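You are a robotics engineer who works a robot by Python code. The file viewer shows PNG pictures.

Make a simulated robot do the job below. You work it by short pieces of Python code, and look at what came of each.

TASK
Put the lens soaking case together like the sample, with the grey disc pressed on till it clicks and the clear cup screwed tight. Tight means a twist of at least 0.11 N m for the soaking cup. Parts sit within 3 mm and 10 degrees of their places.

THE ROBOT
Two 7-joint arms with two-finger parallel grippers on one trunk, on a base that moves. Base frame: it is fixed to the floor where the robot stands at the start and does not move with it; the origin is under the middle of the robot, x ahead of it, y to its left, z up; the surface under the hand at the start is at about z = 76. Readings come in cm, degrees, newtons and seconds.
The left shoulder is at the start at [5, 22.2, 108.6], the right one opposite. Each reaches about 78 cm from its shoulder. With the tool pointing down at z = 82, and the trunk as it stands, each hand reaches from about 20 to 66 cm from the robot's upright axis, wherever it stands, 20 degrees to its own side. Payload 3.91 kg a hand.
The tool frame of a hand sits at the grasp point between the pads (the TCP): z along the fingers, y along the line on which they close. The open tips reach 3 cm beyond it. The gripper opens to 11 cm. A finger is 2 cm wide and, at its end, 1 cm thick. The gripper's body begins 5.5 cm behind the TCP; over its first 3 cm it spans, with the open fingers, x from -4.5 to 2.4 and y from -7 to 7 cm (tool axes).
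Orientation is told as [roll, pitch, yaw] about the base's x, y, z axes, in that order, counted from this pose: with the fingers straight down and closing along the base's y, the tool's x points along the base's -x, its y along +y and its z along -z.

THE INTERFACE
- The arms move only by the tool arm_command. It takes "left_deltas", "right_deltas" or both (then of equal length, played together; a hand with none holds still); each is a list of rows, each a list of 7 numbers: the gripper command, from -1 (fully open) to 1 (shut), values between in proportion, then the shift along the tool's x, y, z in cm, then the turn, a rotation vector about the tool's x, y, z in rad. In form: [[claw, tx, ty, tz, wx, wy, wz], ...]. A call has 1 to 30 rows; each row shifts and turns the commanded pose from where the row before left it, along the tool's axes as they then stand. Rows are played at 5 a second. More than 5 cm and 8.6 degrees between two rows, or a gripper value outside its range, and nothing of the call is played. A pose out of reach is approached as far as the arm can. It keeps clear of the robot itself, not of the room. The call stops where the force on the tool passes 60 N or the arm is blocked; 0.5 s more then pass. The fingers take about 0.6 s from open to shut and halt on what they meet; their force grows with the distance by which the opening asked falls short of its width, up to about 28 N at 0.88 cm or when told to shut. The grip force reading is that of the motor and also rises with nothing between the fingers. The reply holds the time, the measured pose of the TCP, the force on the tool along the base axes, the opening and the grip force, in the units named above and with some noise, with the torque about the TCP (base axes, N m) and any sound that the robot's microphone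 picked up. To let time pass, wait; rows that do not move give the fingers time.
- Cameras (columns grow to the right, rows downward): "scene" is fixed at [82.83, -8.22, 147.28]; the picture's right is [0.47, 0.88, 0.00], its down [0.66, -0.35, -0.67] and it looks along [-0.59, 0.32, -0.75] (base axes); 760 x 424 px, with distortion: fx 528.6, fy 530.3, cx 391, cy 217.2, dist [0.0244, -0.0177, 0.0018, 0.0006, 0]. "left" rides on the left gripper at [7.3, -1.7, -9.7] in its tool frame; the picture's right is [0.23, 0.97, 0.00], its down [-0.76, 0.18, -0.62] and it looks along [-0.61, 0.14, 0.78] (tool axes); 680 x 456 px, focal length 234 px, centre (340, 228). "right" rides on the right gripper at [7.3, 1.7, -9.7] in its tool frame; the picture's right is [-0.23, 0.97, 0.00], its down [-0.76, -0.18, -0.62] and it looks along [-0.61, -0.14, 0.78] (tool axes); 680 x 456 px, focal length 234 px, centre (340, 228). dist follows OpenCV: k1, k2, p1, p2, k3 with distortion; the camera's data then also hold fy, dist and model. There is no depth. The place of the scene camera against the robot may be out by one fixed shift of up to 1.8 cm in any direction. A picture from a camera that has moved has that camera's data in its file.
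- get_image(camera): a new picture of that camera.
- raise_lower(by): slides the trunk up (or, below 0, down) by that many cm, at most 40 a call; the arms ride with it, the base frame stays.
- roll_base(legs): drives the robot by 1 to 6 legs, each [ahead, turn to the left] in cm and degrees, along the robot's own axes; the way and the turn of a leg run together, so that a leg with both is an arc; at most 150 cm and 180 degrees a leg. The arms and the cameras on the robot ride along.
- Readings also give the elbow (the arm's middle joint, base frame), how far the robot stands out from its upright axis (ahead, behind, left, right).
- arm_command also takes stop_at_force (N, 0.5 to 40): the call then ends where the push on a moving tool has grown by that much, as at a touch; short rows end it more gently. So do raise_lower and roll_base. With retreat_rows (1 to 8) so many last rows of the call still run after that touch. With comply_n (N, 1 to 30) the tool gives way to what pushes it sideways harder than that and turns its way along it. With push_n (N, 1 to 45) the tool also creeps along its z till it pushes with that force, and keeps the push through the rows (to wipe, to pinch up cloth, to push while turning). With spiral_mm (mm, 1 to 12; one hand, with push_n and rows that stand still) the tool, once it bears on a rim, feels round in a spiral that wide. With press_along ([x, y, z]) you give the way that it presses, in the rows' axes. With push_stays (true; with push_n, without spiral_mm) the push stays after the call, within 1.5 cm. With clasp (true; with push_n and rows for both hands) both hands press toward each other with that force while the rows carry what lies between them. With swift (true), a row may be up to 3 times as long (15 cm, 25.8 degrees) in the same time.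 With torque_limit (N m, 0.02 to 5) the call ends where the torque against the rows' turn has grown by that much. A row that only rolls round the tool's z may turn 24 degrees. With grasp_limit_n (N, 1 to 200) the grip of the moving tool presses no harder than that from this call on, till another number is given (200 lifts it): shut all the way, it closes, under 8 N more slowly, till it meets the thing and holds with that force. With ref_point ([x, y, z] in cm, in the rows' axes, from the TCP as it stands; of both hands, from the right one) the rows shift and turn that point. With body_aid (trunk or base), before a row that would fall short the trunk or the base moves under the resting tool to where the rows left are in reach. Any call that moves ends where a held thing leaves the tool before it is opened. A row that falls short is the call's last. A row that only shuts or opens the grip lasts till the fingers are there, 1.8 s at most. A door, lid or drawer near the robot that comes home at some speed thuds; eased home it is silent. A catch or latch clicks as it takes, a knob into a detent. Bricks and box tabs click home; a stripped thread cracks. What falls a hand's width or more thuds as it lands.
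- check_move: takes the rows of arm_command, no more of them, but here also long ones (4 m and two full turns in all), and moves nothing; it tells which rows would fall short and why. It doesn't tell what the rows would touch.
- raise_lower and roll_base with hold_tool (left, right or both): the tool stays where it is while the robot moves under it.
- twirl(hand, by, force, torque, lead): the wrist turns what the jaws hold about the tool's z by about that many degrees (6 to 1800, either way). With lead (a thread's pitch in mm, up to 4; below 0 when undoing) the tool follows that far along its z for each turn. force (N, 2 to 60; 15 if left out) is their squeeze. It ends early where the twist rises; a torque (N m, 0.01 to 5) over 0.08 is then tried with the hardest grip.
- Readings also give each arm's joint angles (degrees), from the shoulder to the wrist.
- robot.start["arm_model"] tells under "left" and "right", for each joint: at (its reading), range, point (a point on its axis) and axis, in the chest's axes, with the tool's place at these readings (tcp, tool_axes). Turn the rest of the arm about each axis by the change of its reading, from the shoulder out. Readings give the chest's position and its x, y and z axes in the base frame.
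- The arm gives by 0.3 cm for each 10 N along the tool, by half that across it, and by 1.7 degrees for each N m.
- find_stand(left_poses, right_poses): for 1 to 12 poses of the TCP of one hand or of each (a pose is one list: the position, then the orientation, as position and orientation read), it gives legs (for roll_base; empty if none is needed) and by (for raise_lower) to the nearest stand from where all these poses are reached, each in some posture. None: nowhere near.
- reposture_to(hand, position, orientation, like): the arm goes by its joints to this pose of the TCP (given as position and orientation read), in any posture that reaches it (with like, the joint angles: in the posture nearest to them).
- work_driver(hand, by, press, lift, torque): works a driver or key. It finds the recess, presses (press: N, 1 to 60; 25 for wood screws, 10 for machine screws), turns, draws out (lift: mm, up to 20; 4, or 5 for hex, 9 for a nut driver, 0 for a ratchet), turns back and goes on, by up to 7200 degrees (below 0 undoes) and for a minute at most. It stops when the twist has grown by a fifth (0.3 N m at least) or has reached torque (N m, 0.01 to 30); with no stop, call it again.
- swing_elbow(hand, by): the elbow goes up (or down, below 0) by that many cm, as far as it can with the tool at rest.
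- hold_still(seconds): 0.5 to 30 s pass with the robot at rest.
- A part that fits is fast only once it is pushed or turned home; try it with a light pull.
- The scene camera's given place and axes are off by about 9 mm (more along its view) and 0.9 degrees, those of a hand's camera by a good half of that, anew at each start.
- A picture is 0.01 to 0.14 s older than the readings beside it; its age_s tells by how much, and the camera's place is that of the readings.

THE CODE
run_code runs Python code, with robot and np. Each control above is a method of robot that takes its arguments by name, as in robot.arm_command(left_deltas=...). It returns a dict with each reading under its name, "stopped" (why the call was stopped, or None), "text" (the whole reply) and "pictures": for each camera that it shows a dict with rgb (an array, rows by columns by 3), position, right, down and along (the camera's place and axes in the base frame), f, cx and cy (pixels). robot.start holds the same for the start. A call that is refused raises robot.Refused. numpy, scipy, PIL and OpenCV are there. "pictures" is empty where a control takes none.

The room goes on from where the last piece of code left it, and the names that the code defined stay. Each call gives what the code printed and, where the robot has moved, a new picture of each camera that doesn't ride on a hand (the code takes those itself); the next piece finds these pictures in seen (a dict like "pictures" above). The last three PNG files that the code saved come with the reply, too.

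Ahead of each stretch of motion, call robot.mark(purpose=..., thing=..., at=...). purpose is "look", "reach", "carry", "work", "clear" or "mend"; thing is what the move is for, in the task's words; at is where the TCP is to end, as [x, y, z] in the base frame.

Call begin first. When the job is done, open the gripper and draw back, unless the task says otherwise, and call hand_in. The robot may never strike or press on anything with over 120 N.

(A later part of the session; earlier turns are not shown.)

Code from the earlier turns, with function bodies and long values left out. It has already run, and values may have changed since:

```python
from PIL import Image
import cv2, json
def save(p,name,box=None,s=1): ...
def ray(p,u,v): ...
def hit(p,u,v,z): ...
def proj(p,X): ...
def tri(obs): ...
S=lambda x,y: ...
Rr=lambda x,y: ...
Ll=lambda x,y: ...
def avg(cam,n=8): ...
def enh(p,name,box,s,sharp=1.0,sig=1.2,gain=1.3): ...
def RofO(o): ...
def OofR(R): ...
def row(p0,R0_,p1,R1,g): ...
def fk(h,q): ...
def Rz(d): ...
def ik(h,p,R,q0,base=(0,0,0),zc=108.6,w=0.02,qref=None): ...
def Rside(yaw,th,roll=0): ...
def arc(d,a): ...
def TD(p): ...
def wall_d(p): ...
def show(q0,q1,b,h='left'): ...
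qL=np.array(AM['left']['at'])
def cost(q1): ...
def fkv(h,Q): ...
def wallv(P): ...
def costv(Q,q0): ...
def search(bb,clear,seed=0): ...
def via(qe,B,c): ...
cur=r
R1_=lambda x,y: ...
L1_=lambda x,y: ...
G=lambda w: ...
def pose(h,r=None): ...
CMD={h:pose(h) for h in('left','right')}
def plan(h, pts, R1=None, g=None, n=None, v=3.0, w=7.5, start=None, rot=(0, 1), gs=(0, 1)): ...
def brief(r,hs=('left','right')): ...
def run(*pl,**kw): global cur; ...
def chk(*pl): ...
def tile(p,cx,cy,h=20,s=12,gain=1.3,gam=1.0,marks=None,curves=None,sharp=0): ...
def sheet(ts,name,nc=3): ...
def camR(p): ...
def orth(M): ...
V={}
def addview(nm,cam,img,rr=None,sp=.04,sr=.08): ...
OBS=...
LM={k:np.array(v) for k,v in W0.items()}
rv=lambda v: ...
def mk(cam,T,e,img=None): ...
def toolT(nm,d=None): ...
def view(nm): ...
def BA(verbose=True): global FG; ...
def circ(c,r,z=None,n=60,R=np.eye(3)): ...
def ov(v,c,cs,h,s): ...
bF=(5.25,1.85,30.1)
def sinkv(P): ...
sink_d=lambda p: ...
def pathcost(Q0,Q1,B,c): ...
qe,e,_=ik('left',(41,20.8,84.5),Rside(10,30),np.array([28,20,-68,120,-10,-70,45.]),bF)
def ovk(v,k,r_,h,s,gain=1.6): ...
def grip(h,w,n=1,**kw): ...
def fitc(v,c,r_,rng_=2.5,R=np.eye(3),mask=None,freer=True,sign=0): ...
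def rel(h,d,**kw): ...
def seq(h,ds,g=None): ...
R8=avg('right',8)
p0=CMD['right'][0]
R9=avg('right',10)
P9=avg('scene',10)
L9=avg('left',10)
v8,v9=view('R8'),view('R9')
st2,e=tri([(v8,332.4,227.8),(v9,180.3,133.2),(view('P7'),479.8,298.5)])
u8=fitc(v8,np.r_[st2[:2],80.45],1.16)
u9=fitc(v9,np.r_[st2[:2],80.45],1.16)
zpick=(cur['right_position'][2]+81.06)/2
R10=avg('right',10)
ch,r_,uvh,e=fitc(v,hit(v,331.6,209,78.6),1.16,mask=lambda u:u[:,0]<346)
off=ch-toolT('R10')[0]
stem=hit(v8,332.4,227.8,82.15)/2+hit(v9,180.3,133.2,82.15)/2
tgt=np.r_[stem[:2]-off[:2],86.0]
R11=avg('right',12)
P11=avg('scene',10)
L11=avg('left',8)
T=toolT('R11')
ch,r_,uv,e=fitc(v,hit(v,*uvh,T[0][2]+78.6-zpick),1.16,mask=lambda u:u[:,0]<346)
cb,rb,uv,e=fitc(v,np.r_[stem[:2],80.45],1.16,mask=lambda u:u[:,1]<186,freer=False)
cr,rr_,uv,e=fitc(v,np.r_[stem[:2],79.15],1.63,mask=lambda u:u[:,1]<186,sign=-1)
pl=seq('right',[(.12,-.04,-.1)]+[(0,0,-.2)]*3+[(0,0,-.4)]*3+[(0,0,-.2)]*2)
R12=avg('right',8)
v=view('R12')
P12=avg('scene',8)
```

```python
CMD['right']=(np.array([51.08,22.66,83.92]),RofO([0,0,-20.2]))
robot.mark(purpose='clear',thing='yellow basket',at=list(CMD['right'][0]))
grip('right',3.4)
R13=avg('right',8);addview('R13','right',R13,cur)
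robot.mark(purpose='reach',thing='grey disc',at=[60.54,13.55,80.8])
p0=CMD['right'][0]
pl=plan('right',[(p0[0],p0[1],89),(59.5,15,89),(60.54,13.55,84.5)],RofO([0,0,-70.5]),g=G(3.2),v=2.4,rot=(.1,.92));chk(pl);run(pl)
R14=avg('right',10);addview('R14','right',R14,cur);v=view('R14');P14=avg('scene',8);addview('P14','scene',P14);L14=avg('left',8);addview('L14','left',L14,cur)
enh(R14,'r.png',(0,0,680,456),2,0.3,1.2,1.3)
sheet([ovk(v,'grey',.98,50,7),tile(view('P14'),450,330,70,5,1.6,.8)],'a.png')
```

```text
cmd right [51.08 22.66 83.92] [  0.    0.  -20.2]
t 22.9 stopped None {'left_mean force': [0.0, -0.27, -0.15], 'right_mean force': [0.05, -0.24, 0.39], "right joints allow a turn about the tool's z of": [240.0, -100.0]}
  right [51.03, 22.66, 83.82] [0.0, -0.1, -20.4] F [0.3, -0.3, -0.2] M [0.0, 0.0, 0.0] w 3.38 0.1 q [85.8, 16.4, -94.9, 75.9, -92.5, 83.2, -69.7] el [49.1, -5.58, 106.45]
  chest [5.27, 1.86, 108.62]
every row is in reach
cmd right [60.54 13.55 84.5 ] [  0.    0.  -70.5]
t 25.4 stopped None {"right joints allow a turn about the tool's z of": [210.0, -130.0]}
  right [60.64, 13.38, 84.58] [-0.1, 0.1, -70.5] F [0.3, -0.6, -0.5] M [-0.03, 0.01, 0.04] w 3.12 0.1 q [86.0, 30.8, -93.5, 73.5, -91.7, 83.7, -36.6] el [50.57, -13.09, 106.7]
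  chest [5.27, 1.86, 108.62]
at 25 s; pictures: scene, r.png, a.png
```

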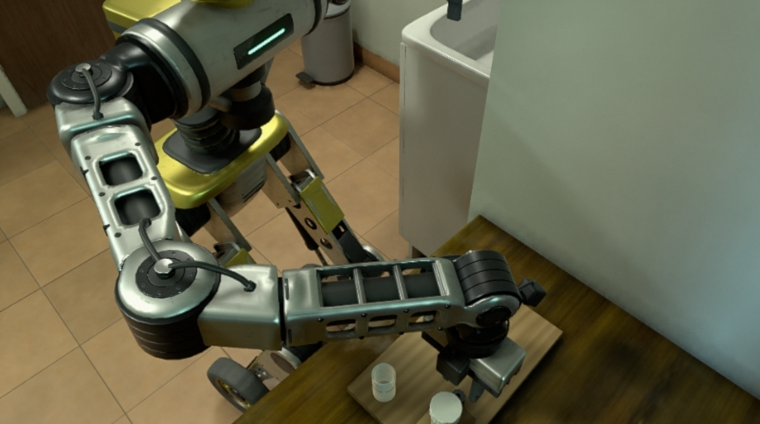

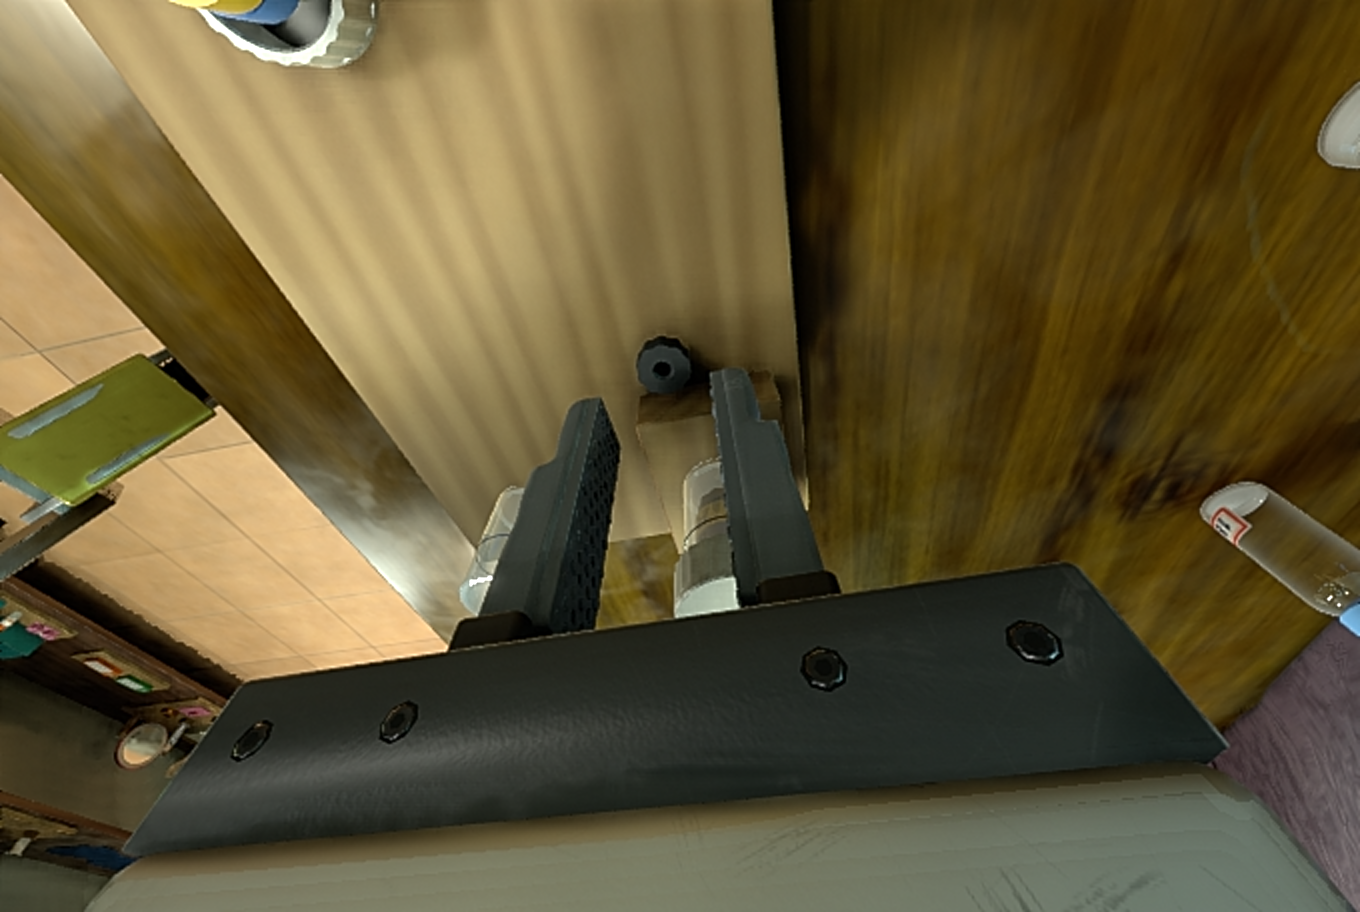

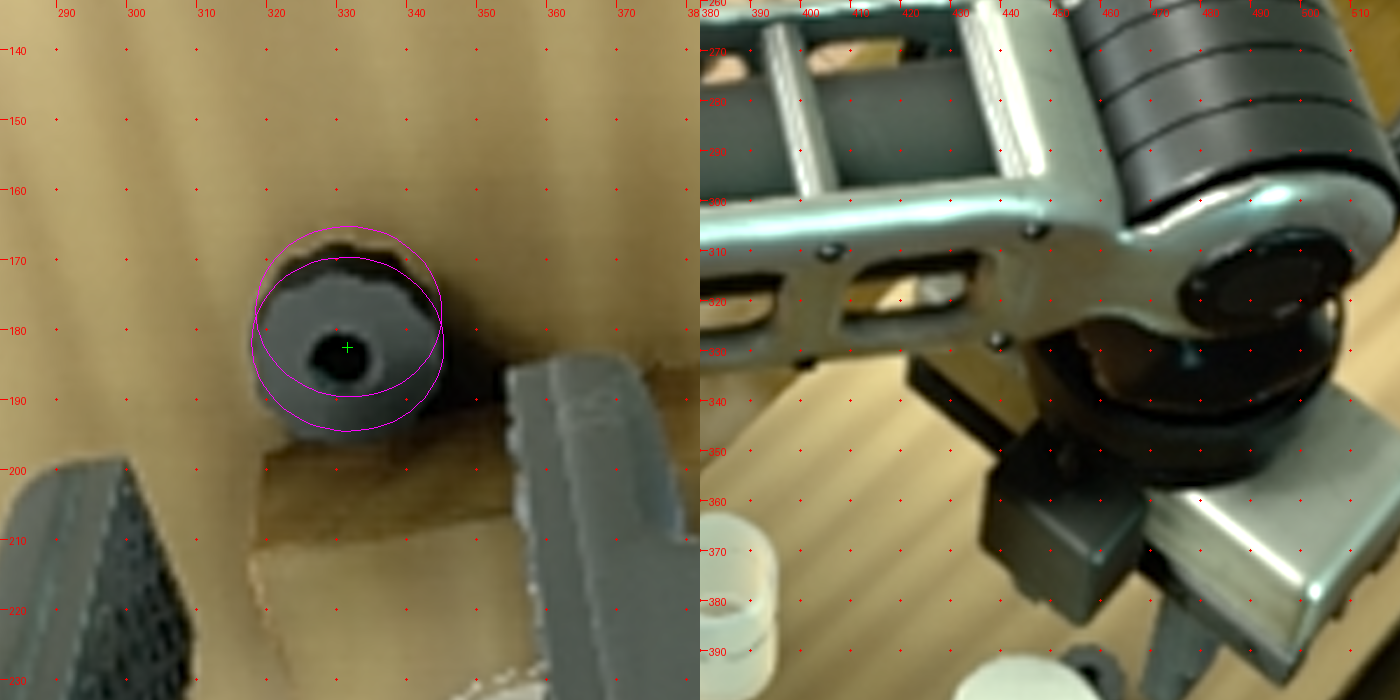

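```python
T=toolT('R14');tl=lambda X,T:T[1].T@(np.array(X)-T[0])
print('grey',hit(v,330.7,184.3,78.42),tl(hit(v,330.7,184.3,78.42),T))
for uv,z in [((317.8,211.2),79.6),((354,207),79.6),((319.4,197.8),77.6)]: print('block',hit(v,*uv,z),tl(hit(v,*uv,z),T))
OBS['R14']=dict(grey=(330.7,184.3));OBS['R9']=dict(yel=(333.75,209.73));BA(False)
vp14=view('P14');cam=v['position']
box=[cam+a*v['right']+b_*v['down']+c_*v['along'] for a in(-1.3,1.3) for b_ in(-1.3,1.3) for c_ in(0,-2.5)]
sheet([tile(vp14,527,295,30,12,2,.7,marks=proj(vp14,box)),tile(view('L14'),60,270,60,6,1.5,.8,marks=proj(view('L14'),box))],'a.png')
enh(L14,'l.png',(0,0,680,456),2,0.8,1.2,1.4)
```

```text
grey [60.57 13.15 78.42] [-0.2  -0.13  6.16]
block [59.8  11.53 79.6 ] [-1.47 -1.4   4.98]
block [62.34 12.16 79.6 ] [-1.72  1.21  4.97]
block [59.81 11.45 77.6 ] [-1.56 -1.42  6.98]

cost 41.89283481411512 fg [0.98 0.11 2.99]
right [0.22 0.42 0.67 0.28 0.58 0.39] 0.001 [0.05 0.03 0.07 0.13 0.12 0.08]
left [-0.71  0.23  0.31  0.24 -0.01 -0.08] 0.0027 [0.05 0.04 0.07 0.16 0.13 0.08]
scene [-0.3   0.53  0.25 -0.26 -0.83 -0.4 ] 0.0001 [0.45 0.45 0.38 0.34 0.34 0.17]
blue [51.94  9.79 78.66] [0.04 0.04 0.08]
yel [58.28 23.89 78.67] [0.04 0.03 0.08]
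grey [60.56 13.3  78.54] [0.04 0.04 0.08]
stem [51.01 22.59 82.19] [0.04 0.03 0.08]
c1 [43.21 27.03 77.58] [0.04 0.04 0.08]
c2 [59.22 32.54 77.57] [0.06 0.05 0.08]
c3 [52.28  0.66 77.58] [0.04 0.06 0.08]
sh [51.03 22.59 79.48] [0.04 0.03 0.08]
hb [51.17 22.45 83.79] [0.05 0.04 0.09]
at 25 s; pictures: a.png, l.png
```

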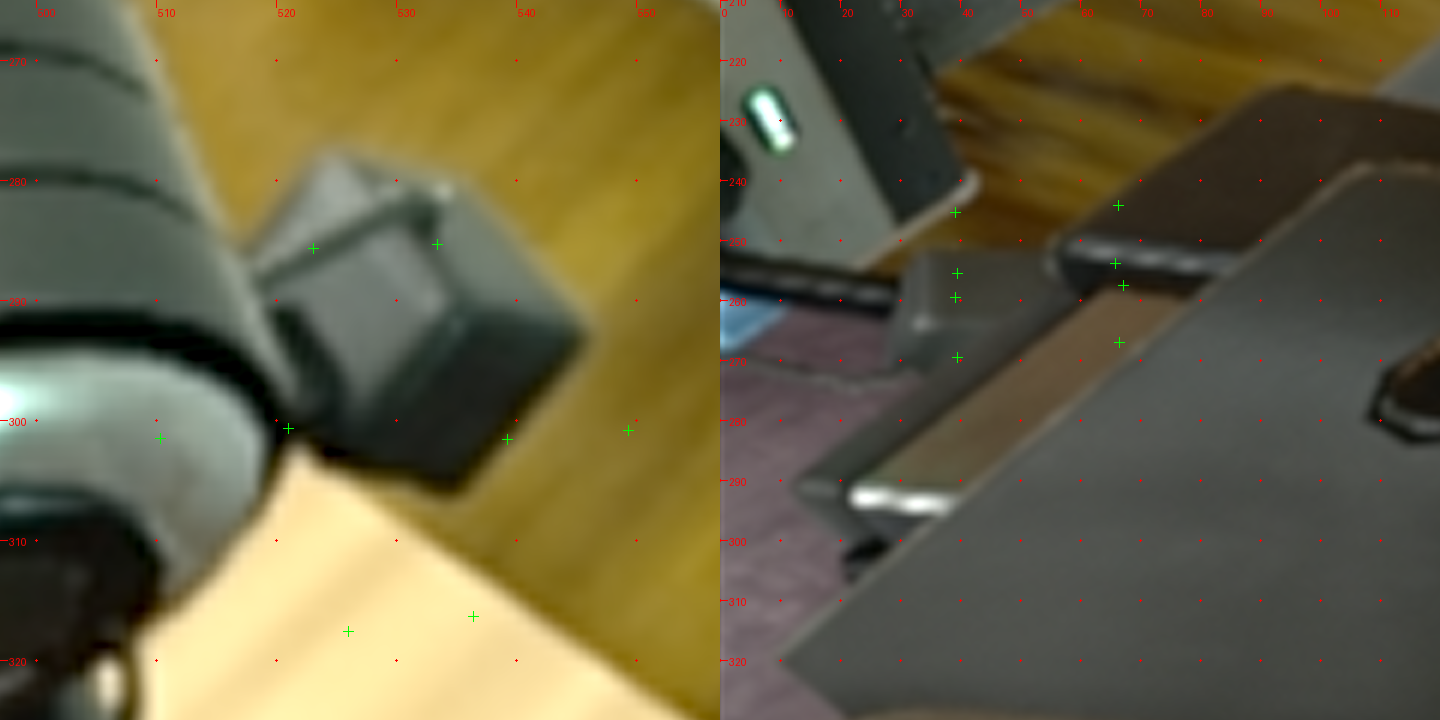

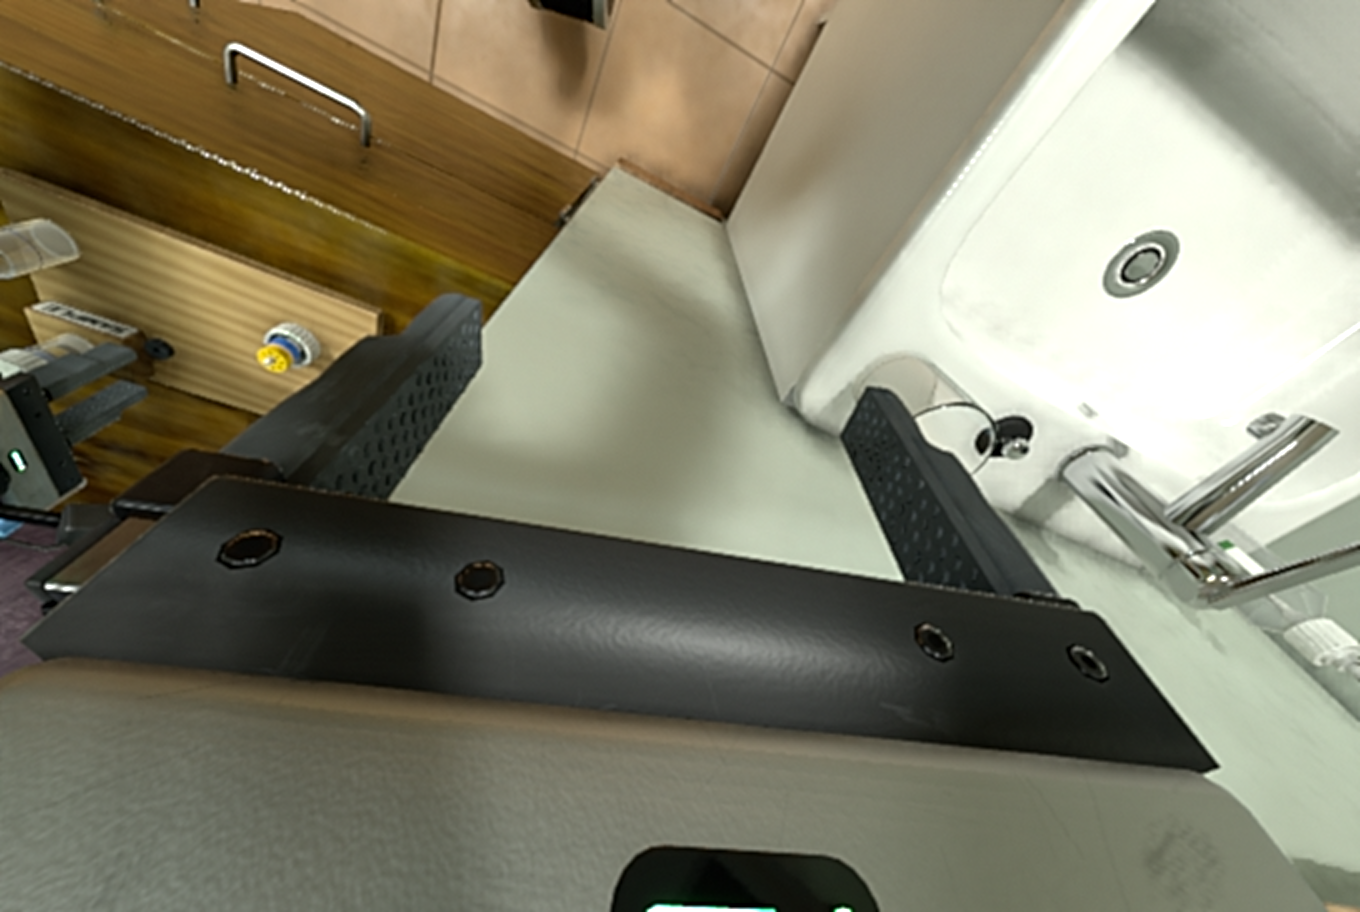

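```python
zb=77.62
run(rel('right',(-.12,-.04,-3.68),v=.7),stop_at_force=5)
R15=avg('right',10);addview('R15','right',R15,cur)
if not cur['stopped']:
    grip('right',None,grasp_limit_n=200)
R16=avg('right',12);addview('R16','right',R16,cur)
sheet([ovk(view('R15'),'grey',.98,40,8,1.8),ovk(view('R16'),'grey',.98,40,8,1.8),tile(view('R16'),360,280,40,8,1.8,.8)],'a.png',2)
```

```text
cmd right [60.42 13.51 80.82] [  0.    0.  -70.5]
t 27.4 stopped None {"right joints allow a turn about the tool's z of": [210.0, -130.0]}
  right [60.46, 13.41, 80.77] [-0.1, 0.1, -70.4] F [-0.2, -0.3, 0.0] M [0.02, -0.03, 0.01] w 3.12 0.2 q [82.4, 30.1, -94.7, 72.3, -93.7, 79.9, -36.7] el [50.4, -12.97, 105.1]
  chest [5.27, 1.87, 108.62]
cmd right [60.42 13.51 80.82] [  0.    0.  -70.5]
t 27.9 stopped None {'left_mean force': [-0.32, -0.23, 0.44], 'right_mean force': [-0.19, -0.23, 0.15], "right joints allow a turn about the tool's z of": [210.0, -130.0]}
  right [60.46, 13.4, 80.76] [-0.1, 0.0, -70.4] F [0.6, -0.8, -0.3] M [0.0, -0.01, -0.02] w 1.85 28.0 q [82.3, 30.1, -94.7, 72.3, -93.7, 79.9, -36.7] el [50.4, -12.97, 105.1]
  chest [5.27, 1.86, 108.62]
at 28 s; pictures: scene, a.png
```

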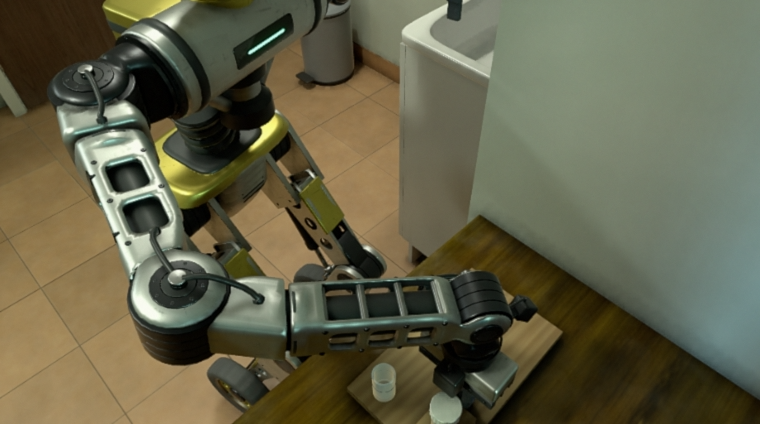

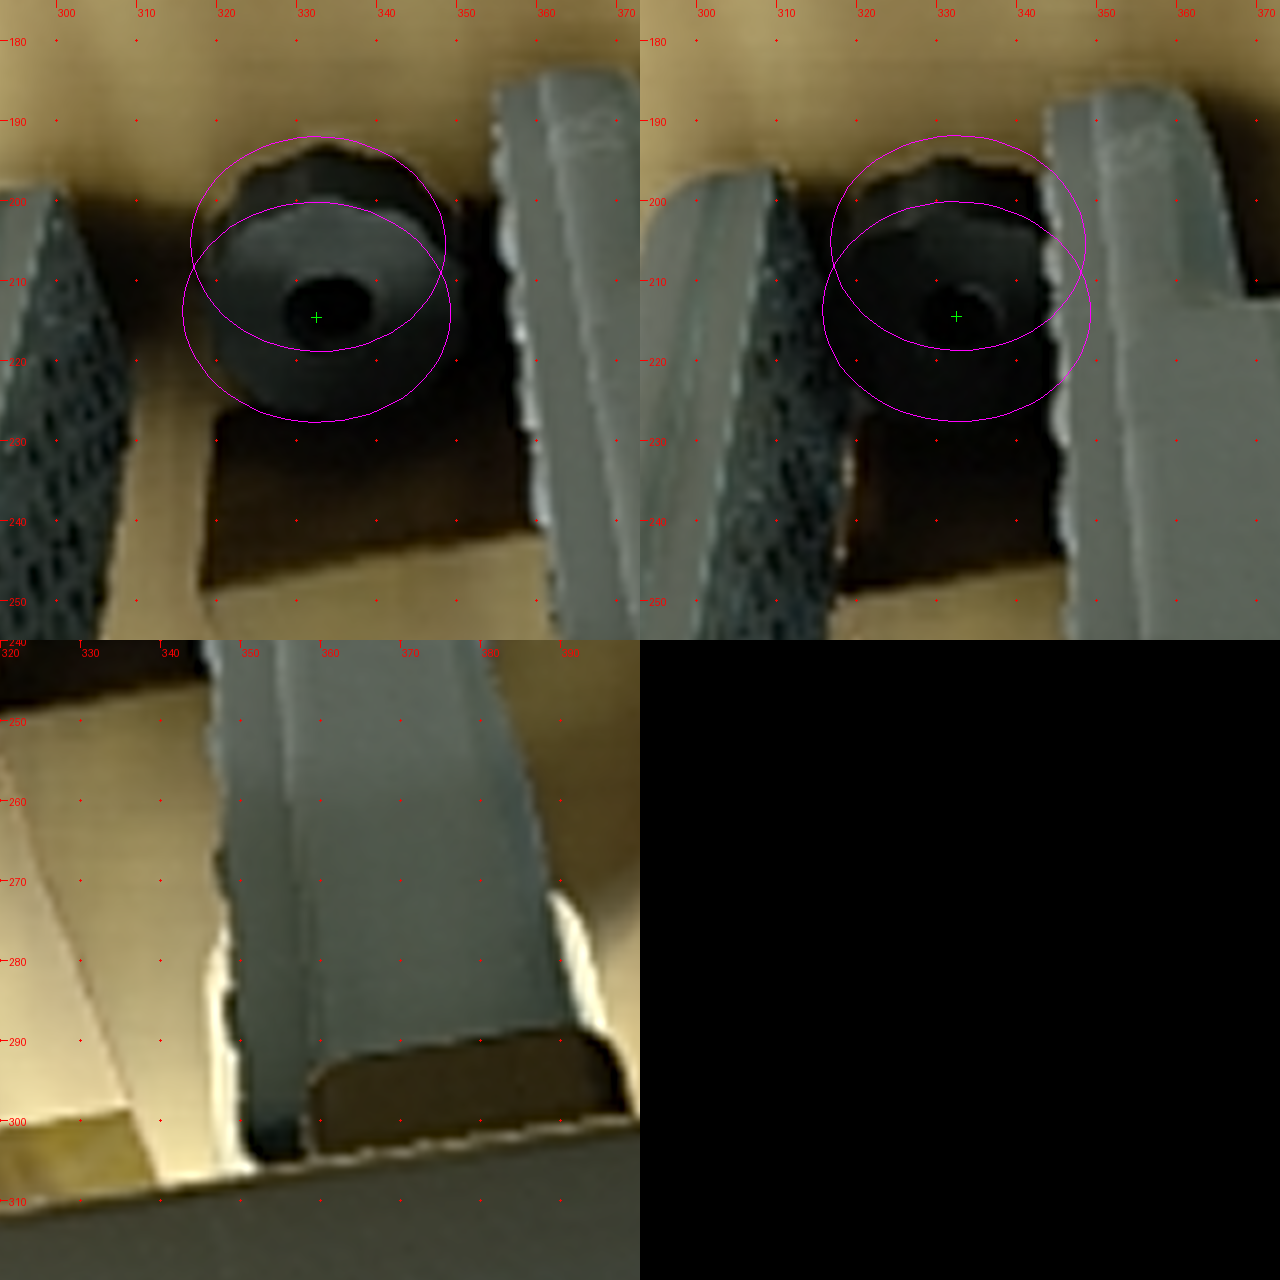

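```python
def qpose(h,q):
    p,R,_=fk(h,np.array(q,float));B=np.array(cur['chest axes']).T;return B@p+np.array(cur['chest position']),B@R
print(qpose('left',cur['left_joint angles'])[0],cur['left_position'])
qm=np.array([108,50,-116,138,-10,18,-140.]);show(qL,qm,bF)
pm,Rm=qpose('left',qm)
robot.mark(purpose='reach',thing='white lid of the lens soaking case',at=[49.2,22.4,80.2])
cur=robot.reposture_to(hand='left',position=pm.tolist(),orientation=OofR(orth(Rm)).tolist(),like=qm.tolist());brief(cur)
CMD['left']=pose('left')
show(np.array(cur['left_joint angles']),qe,bF)
```

```text
[ 16.85  40.53 110.19] [16.88, 40.47, 110.24]
0.0 [ 17.  41. 110.] hand-wall 9.5 minz 107 elbow [-12.  45. 127.] el wall 40 sink 42 wrist wall 14
0.12 [ 17.  41. 108.] hand-wall 10.2 minz 103 elbow [-16.  46. 122.] el wall 43 sink 37 wrist wall 16
0.25 [ 18.  39. 107.] hand-wall 9.7 minz 100 elbow [-17.  47. 117.] el wall 45 sink 32 wrist wall 17
0.38 [ 21.  36. 106.] hand-wall 8.5 minz 99 elbow [-17.  49. 112.] el wall 44 sink 27 wrist wall 16
0.5 [ 24.  32. 106.] hand-wall 6.9 minz 99 elbow [-14.  51. 108.] el wall 40 sink 23 wrist wall 14
0.62 [ 26.  27. 107.] hand-wall 5.7 minz 100 elbow [-10.  52. 106.] el wall 36 sink 21 wrist wall 12
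0.75 [ 27.  21. 106.] hand-wall 5.8 minz 100 elbow [ -4.  53. 107.] el wall 30 sink 22 wrist wall 11
0.88 [ 27.  16. 104.] hand-wall 9.4 minz 98 elbow [  1.  53. 110.] el wall 26 sink 25 wrist wall 11
1.0 [ 27.  13. 100.] hand-wall 12.4 minz 94 elbow [  5.  52. 114.] el wall 22 sink 29 wrist wall 12
t 32.5 stopped None {}
  left [26.94, 13.41, 99.92] [-67.4, 34.8, 29.0] F [0.1, 0.4, -0.1] M [0.03, 0.02, 0.02] w 10.99 0.0 q [105.8, 50.7, -113.8, 137.9, -14.9, 18.6, -135.4] el [4.33, 52.23, 113.47]
  right [60.46, 13.41, 80.77] [-0.1, 0.1, -70.4] F [-0.4, -0.1, -0.3] M [-0.02, 0.03, -0.02] w 1.85 27.9 q [82.5, 30.1, -94.9, 72.4, -93.5, 79.9, -36.7] el [50.4, -12.97, 105.1]
  chest [5.19, 1.71, 108.66]
0.0 [ 27.  13. 100.] hand-wall 12.3 minz 94 elbow [  5.  52. 113.] el wall 22 sink 28 wrist wall 12
0.12 [ 30.  12. 100.] hand-wall 11.8 minz 96 elbow [  7.  52. 110.] el wall 20 sink 25 wrist wall 12
0.25 [ 34.  11. 100.] hand-wall 12.0 minz 96 elbow [  9.  51. 106.] el wall 18 sink 22 wrist wall 13
0.38 [37. 11. 99.] hand-wall 12.3 minz 94 elbow [ 10.  50. 102.] el wall 17 sink 18 wrist wall 14
0.5 [40. 12. 99.] hand-wall 11.6 minz 92 elbow [11. 48. 98.] el wall 17 sink 14 wrist wall 15
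0.62 [42. 13. 97.] hand-wall 9.4 minz 90 elbow [11. 46. 94.] el wall 18 sink 12 wrist wall 16
0.75 [43. 16. 94.] hand-wall 9.0 minz 88 elbow [10. 44. 90.] el wall 20 sink 11 wrist wall 18
0.88 [43. 18. 90.] hand-wall 9.5 minz 84 elbow [ 8. 40. 86.] el wall 22 sink 13 wrist wall 18
1.0 [41. 21. 84.] hand-wall 8.7 minz 81 elbow [ 6. 37. 83.] el wall 25 sink 15 wrist wall 19
at 32 s; pictures: scene
```

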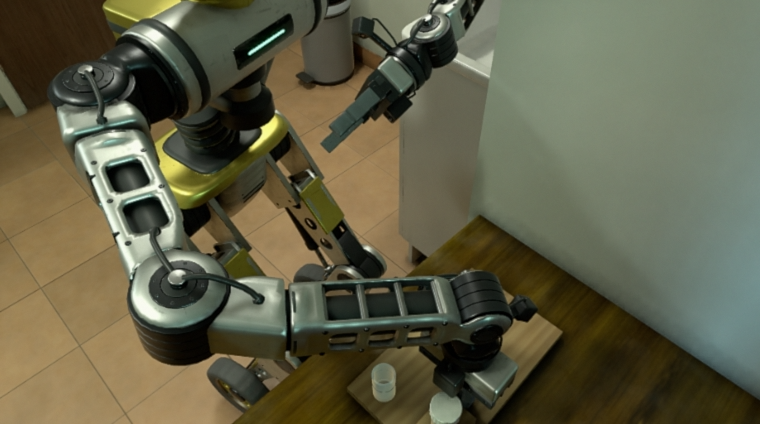

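```python
bF=(5.2,1.72,30.1)
pe=np.array([42,21.0,84.0]);Re=Rside(10,30)
qe,e,_=ik('left',pe,Re,np.array([22,14,-60,120,-14,-74,48.]),bF);print(qe,e);show(np.array(cur['left_joint angles']),qe,bF)
cur=robot.reposture_to(hand='left',position=pe.tolist(),orientation=OofR(Re).tolist(),like=qe.tolist());brief(cur)
CMD['left']=(pe,Re) if not cur['stopped'] else pose('left')
L17=avg('left',10);addview('L17','left',L17,cur);vl=view('L17')
stem=hit(view('R13'),330.5,217.9,82.17);print(stem)
enh(L17,'l.png',(0,0,680,456),2,0.8,1.2,1.4)
sheet([ov(vl,np.r_[stem[:2],80],[(1.88,zb),(1.88,79.15),(1.16,79.46),(1.16,81.46),(.2,82.17)],50,7),tile(view('R13'),332,200,50,7,marks=proj(view('R13'),stem))],'a.png')
```

```text
[ 22.26  15.99 -59.84 122.35 -14.14 -75.49  46.61] 0.004213685151131621
0.0 [ 27.  13. 100.] hand-wall 12.4 minz 94 elbow [  4.  52. 113.] el wall 22 sink 28 wrist wall 12
0.12 [ 30.  12. 100.] hand-wall 12.1 minz 96 elbow [  7.  52. 110.] el wall 20 sink 25 wrist wall 12
0.25 [ 34.  11. 100.] hand-wall 12.4 minz 96 elbow [  9.  51. 106.] el wall 18 sink 21 wrist wall 13
0.38 [ 37.  10. 100.] hand-wall 12.9 minz 95 elbow [ 11.  50. 102.] el wall 17 sink 17 wrist wall 14
0.5 [40. 11. 99.] hand-wall 12.2 minz 92 elbow [11. 48. 97.] el wall 17 sink 14 wrist wall 15
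0.62 [43. 13. 98.] hand-wall 10.0 minz 91 elbow [11. 45. 93.] el wall 18 sink 12 wrist wall 16
0.75 [44. 16. 94.] hand-wall 9.4 minz 88 elbow [10. 42. 89.] el wall 20 sink 12 wrist wall 17
0.88 [44. 18. 90.] hand-wall 9.6 minz 84 elbow [ 8. 39. 85.] el wall 23 sink 14 wrist wall 18
1.0 [42. 21. 84.] hand-wall 8.7 minz 80 elbow [ 5. 35. 82.] el wall 26 sink 17 wrist wall 19
t 36.8 stopped None {}
  left [42.05, 20.96, 84.04] [-0.3, -60.1, 10.3] F [0.4, -0.4, -0.3] M [0.01, -0.03, -0.02] w 10.99 0.1 q [37.4, 22.3, -74.5, 122.4, -9.8, -78.6, 63.4] el [8.84, 40.72, 86.56]
  right [60.46, 13.4, 80.77] [-0.1, 0.1, -70.4] F [0.7, -0.2, 0.1] M [0.0, 0.01, 0.04] w 1.85 27.9 q [82.5, 30.1, -94.9, 72.3, -93.6, 79.8, -36.7] el [50.4, -12.97, 105.1]
  chest [5.33, 1.81, 108.65]
[50.97 22.68 82.17]
at 37 s; pictures: scene, l.png, a.png
```

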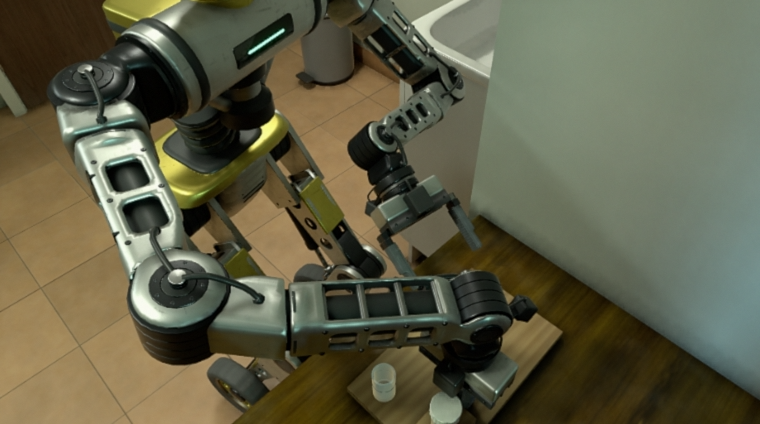

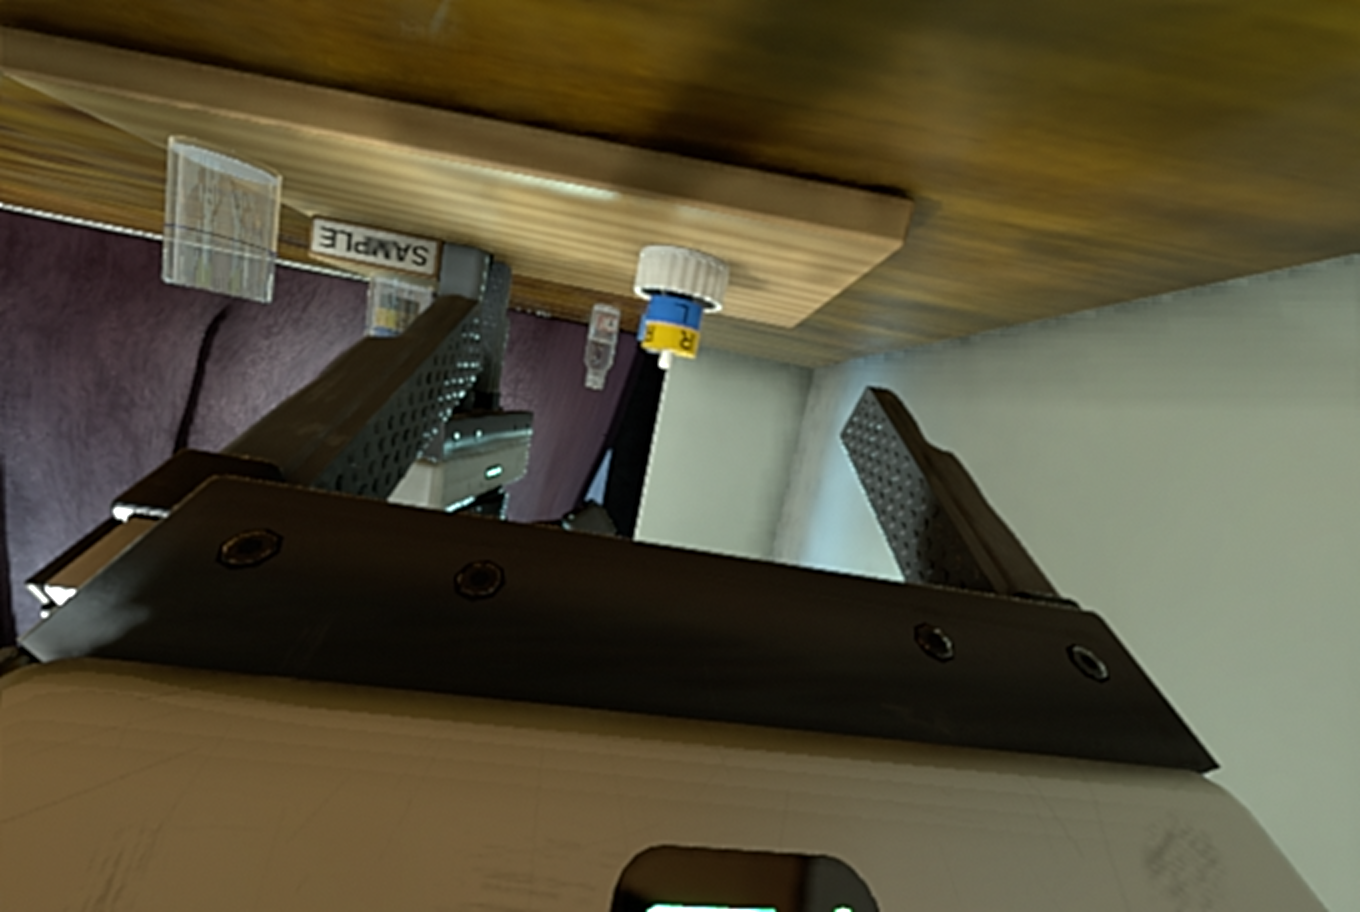

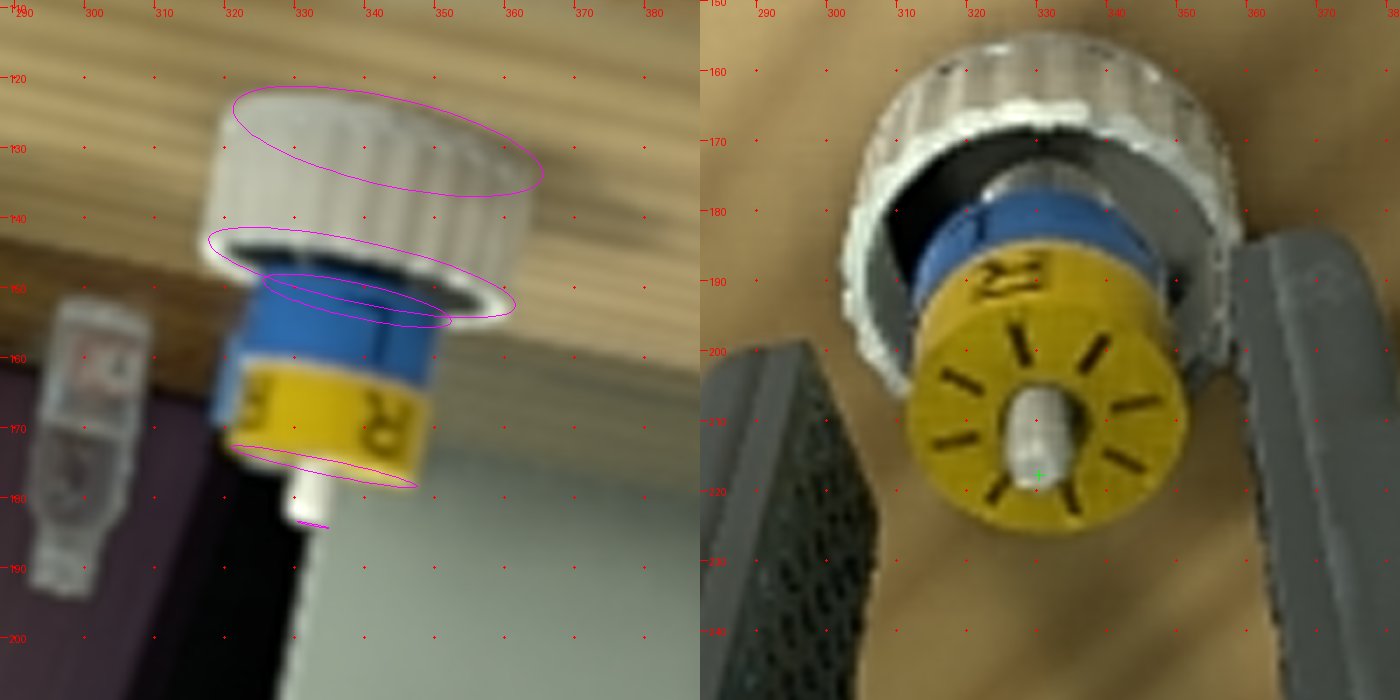

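```python
sc=np.array([63.31,9.24,82.3])
def tile2(v,c,h,s,sharp=0,rot=0):
    u=proj(v,c)[0];a=v['f32'];a=a+sharp*(a-cv2.GaussianBlur(a,(0,0),1.2))
    up=proj(v,np.array(c)+[0,0,1])[0]-u;up/=np.linalg.norm(up);rt=np.array([-up[1],up[0]]);N=2*h*s
    M=np.c_[rt/s,-up/s,u-h*rt+h*up];o=cv2.warpAffine(a,M,(N,N),flags=cv2.INTER_CUBIC|cv2.WARP_INVERSE_MAP)
    m=o[N//3:2*N//3,N//3:2*N//3];lo,hi=np.percentile(m,[1,99.5]);return Image.fromarray((np.clip((o-lo)/(hi-lo)*.85+.08,0,1)*255).astype(np.uint8))
L17=avg('left',40);V['L17']['img']=L17
sheet([tile2(view('L17'),sc,22,14,1.0),tile2(view('R14'),sc,30,10),tile2(view('L1'),sc,22,14,1.0),tile2(view('L5'),sc,22,14,1.0)],'a.png',2)
```

```text
at 37 s; pictures: a.png
```

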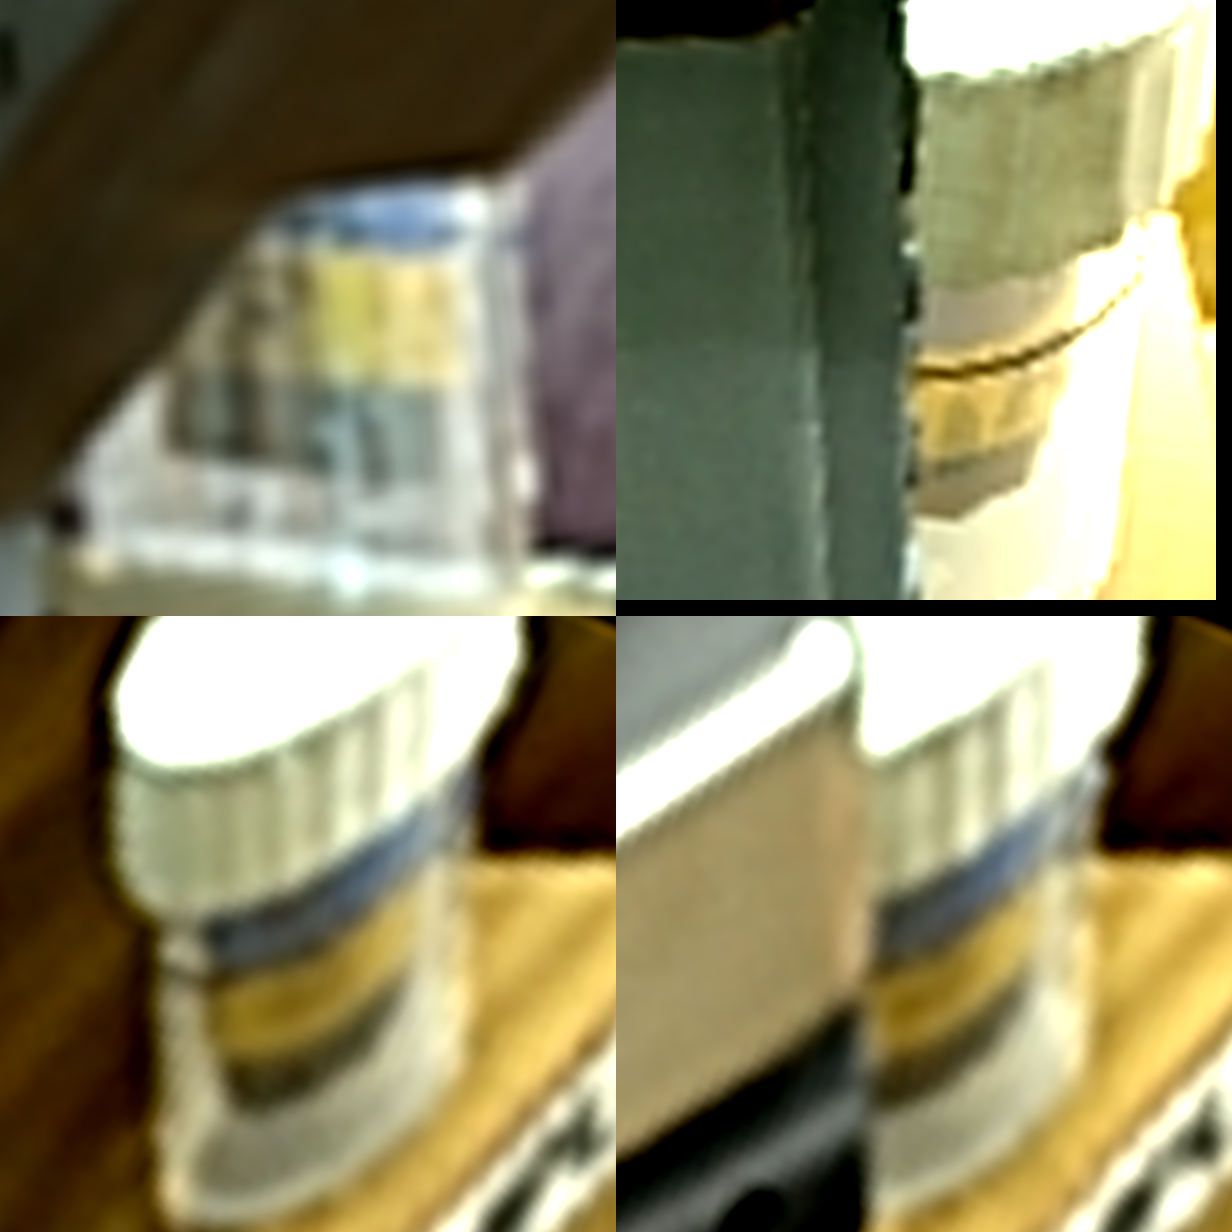

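```python
def unwrap(v,c,r_,z0,z1,ch=None,span=85,s=200):
    a0=np.arctan2(*(v['position']-np.r_[c[:2],0])[[1,0]]);a=a0+np.radians(np.linspace(-span,span,int(2*np.radians(span)*r_*s)));z=np.linspace(z1,z0,int((z1-z0)*s))
    A,Z=np.meshgrid(a,z);X=np.stack([c[0]+r_*np.cos(A),c[1]+r_*np.sin(A),Z],-1).reshape(-1,3);u=proj(v,X).reshape(*A.shape,2).astype(np.float32)
    return cv2.remap(v['f32'].astype(np.float32),u[...,0],u[...,1],cv2.INTER_CUBIC)
o=unwrap(view('R14'),sc,1.16,80.5,83.5);print(o[300:380,300:450].reshape(-1,3).min(0),o[300:380,300:450].reshape(-1,3).max(0))
g=o[...,:2].mean(-1);hp=g-cv2.GaussianBlur(g,(0,0),sigmaX=45,sigmaY=1)
o2=unwrap(view('R13'),stem,1.16,79.5,82.5)[::-1,::-1]
sheet([Image.fromarray(np.clip(o*2,0,255).astype(np.uint8)),Image.fromarray(np.clip(128+hp*9,0,255).astype(np.uint8)).convert('RGB'),Image.fromarray(np.clip(o2*1.4,0,255).astype(np.uint8)),tile(view('R14'),355,250,15,20,2.2)],'a.png',2)
```

```text
[29.56 31.12 24.06] [80.29 73.6  50.17]
at 37 s; pictures: a.png
```

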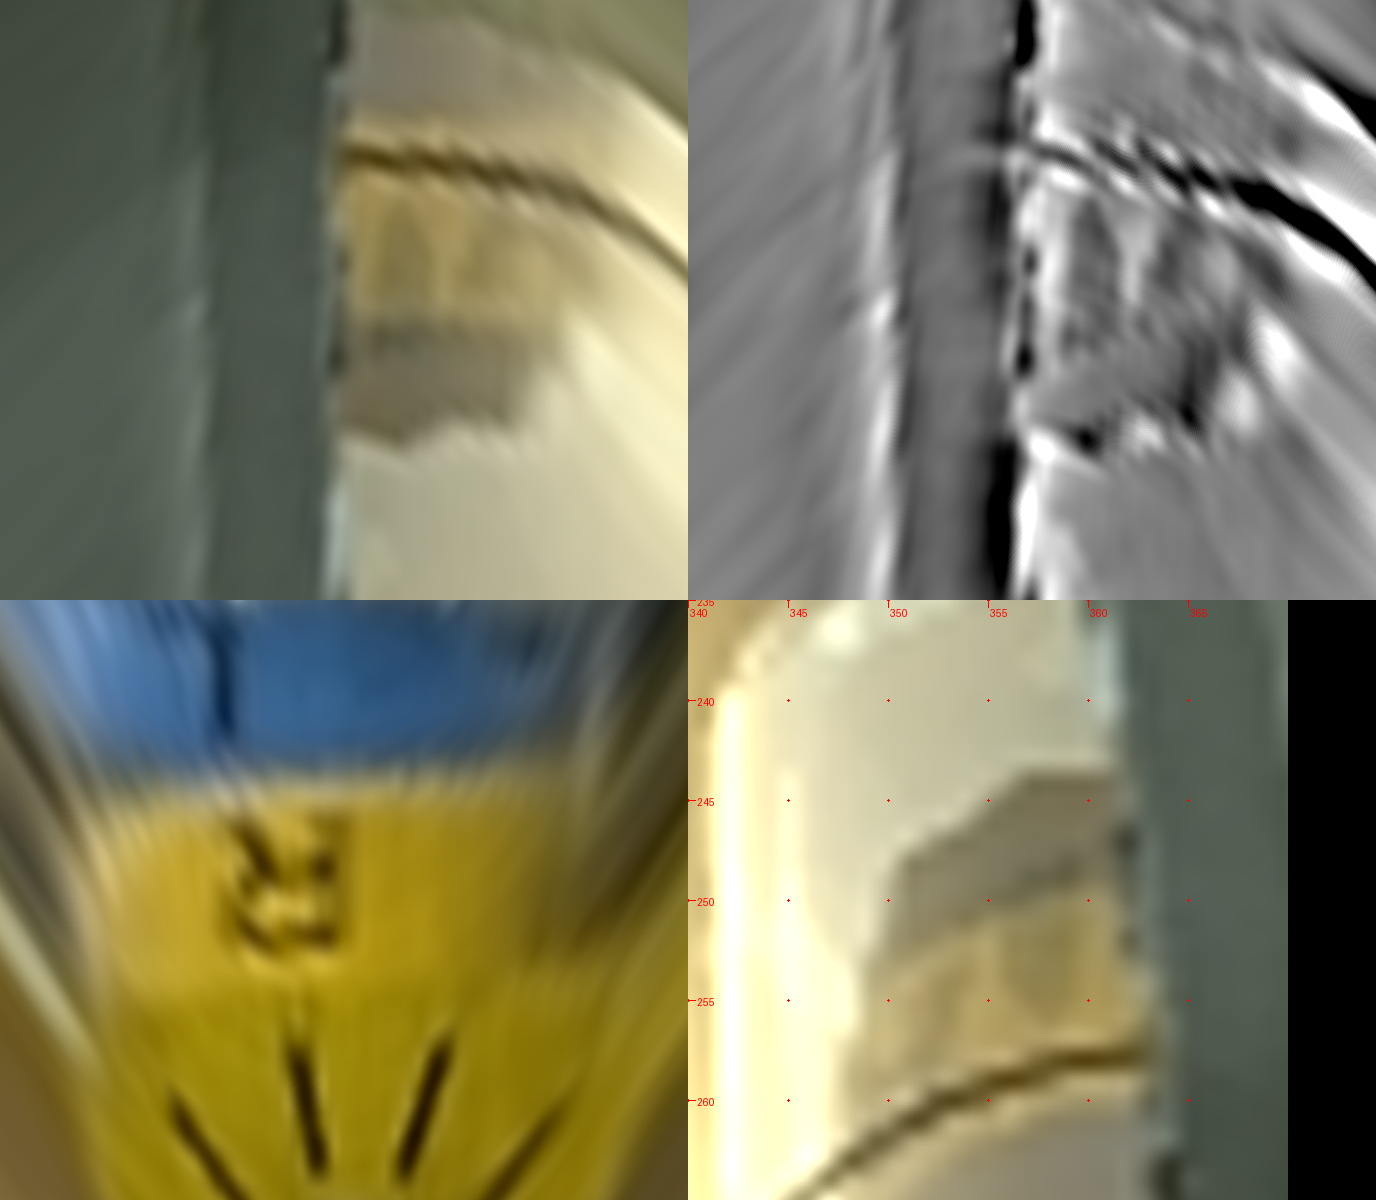

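```python
capxy=np.array([50.98,22.60]);d10=Rz(10)[:,0]
tL=np.r_[capxy,80.22]-1.85*d10
plL=plan('left',[tL-3.2*d10+[0,0,1.0],tL],Rside(10,30),g=G(5.4),n=12,gs=(0,.6))
plR=plan('right',[(60.3,13.9,87.5),(55,19,89),(50.85,22.65,85.9)],RofO([0,0,-20]),n=12,rot=(.22,.95))
chk(plL,plR)
robot.mark(purpose='carry',thing='grey disc',at=[50.85,22.65,85.9])
run(plL,plR)
L18=avg('left',12);addview('L18','left',L18,cur);R18=avg('right',12);addview('R18','right',R18,cur)
sheet([tile(view('L18'),335,215,70,5,1.4,.8,sharp=.7),tile(view('R18'),332,185,70,5,1.4,.8)],'a.png')
enh(L18,'l.png',(0,0,680,456),2,0.8,1.2,1.4)
```

```text
every row is in reach
cmd left [49.16 22.28 80.22] [  0. -60.  10.]
cmd right [50.85 22.65 85.9 ] [  0.   0. -20.]
t 39.6 stopped None {"left joints allow a turn about the tool's z of": [310.0, -100.0], "right joints allow a turn about the tool's z of": [240.0, -100.0]}
  left [49.2, 22.28, 80.23] [-0.3, -60.0, 10.4] F [0.3, 0.7, 0.4] M [0.02, 0.02, 0.03] w 5.4 0.0 q [40.8, 16.3, -73.5, 102.9, -7.8, -65.8, 63.9] el [12.36, 38.93, 86.82]
  right [50.77, 22.67, 85.85] [0.1, 0.1, -19.9] F [-0.3, 0.1, -1.2] M [-0.02, -0.01, 0.0] w 1.85 27.9 q [87.1, 16.6, -92.9, 77.0, -91.8, 85.6, -69.3] el [49.17, -6.22, 106.98]
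  chest [5.33, 1.81, 108.61]
at 40 s; pictures: scene, a.png, l.png
```

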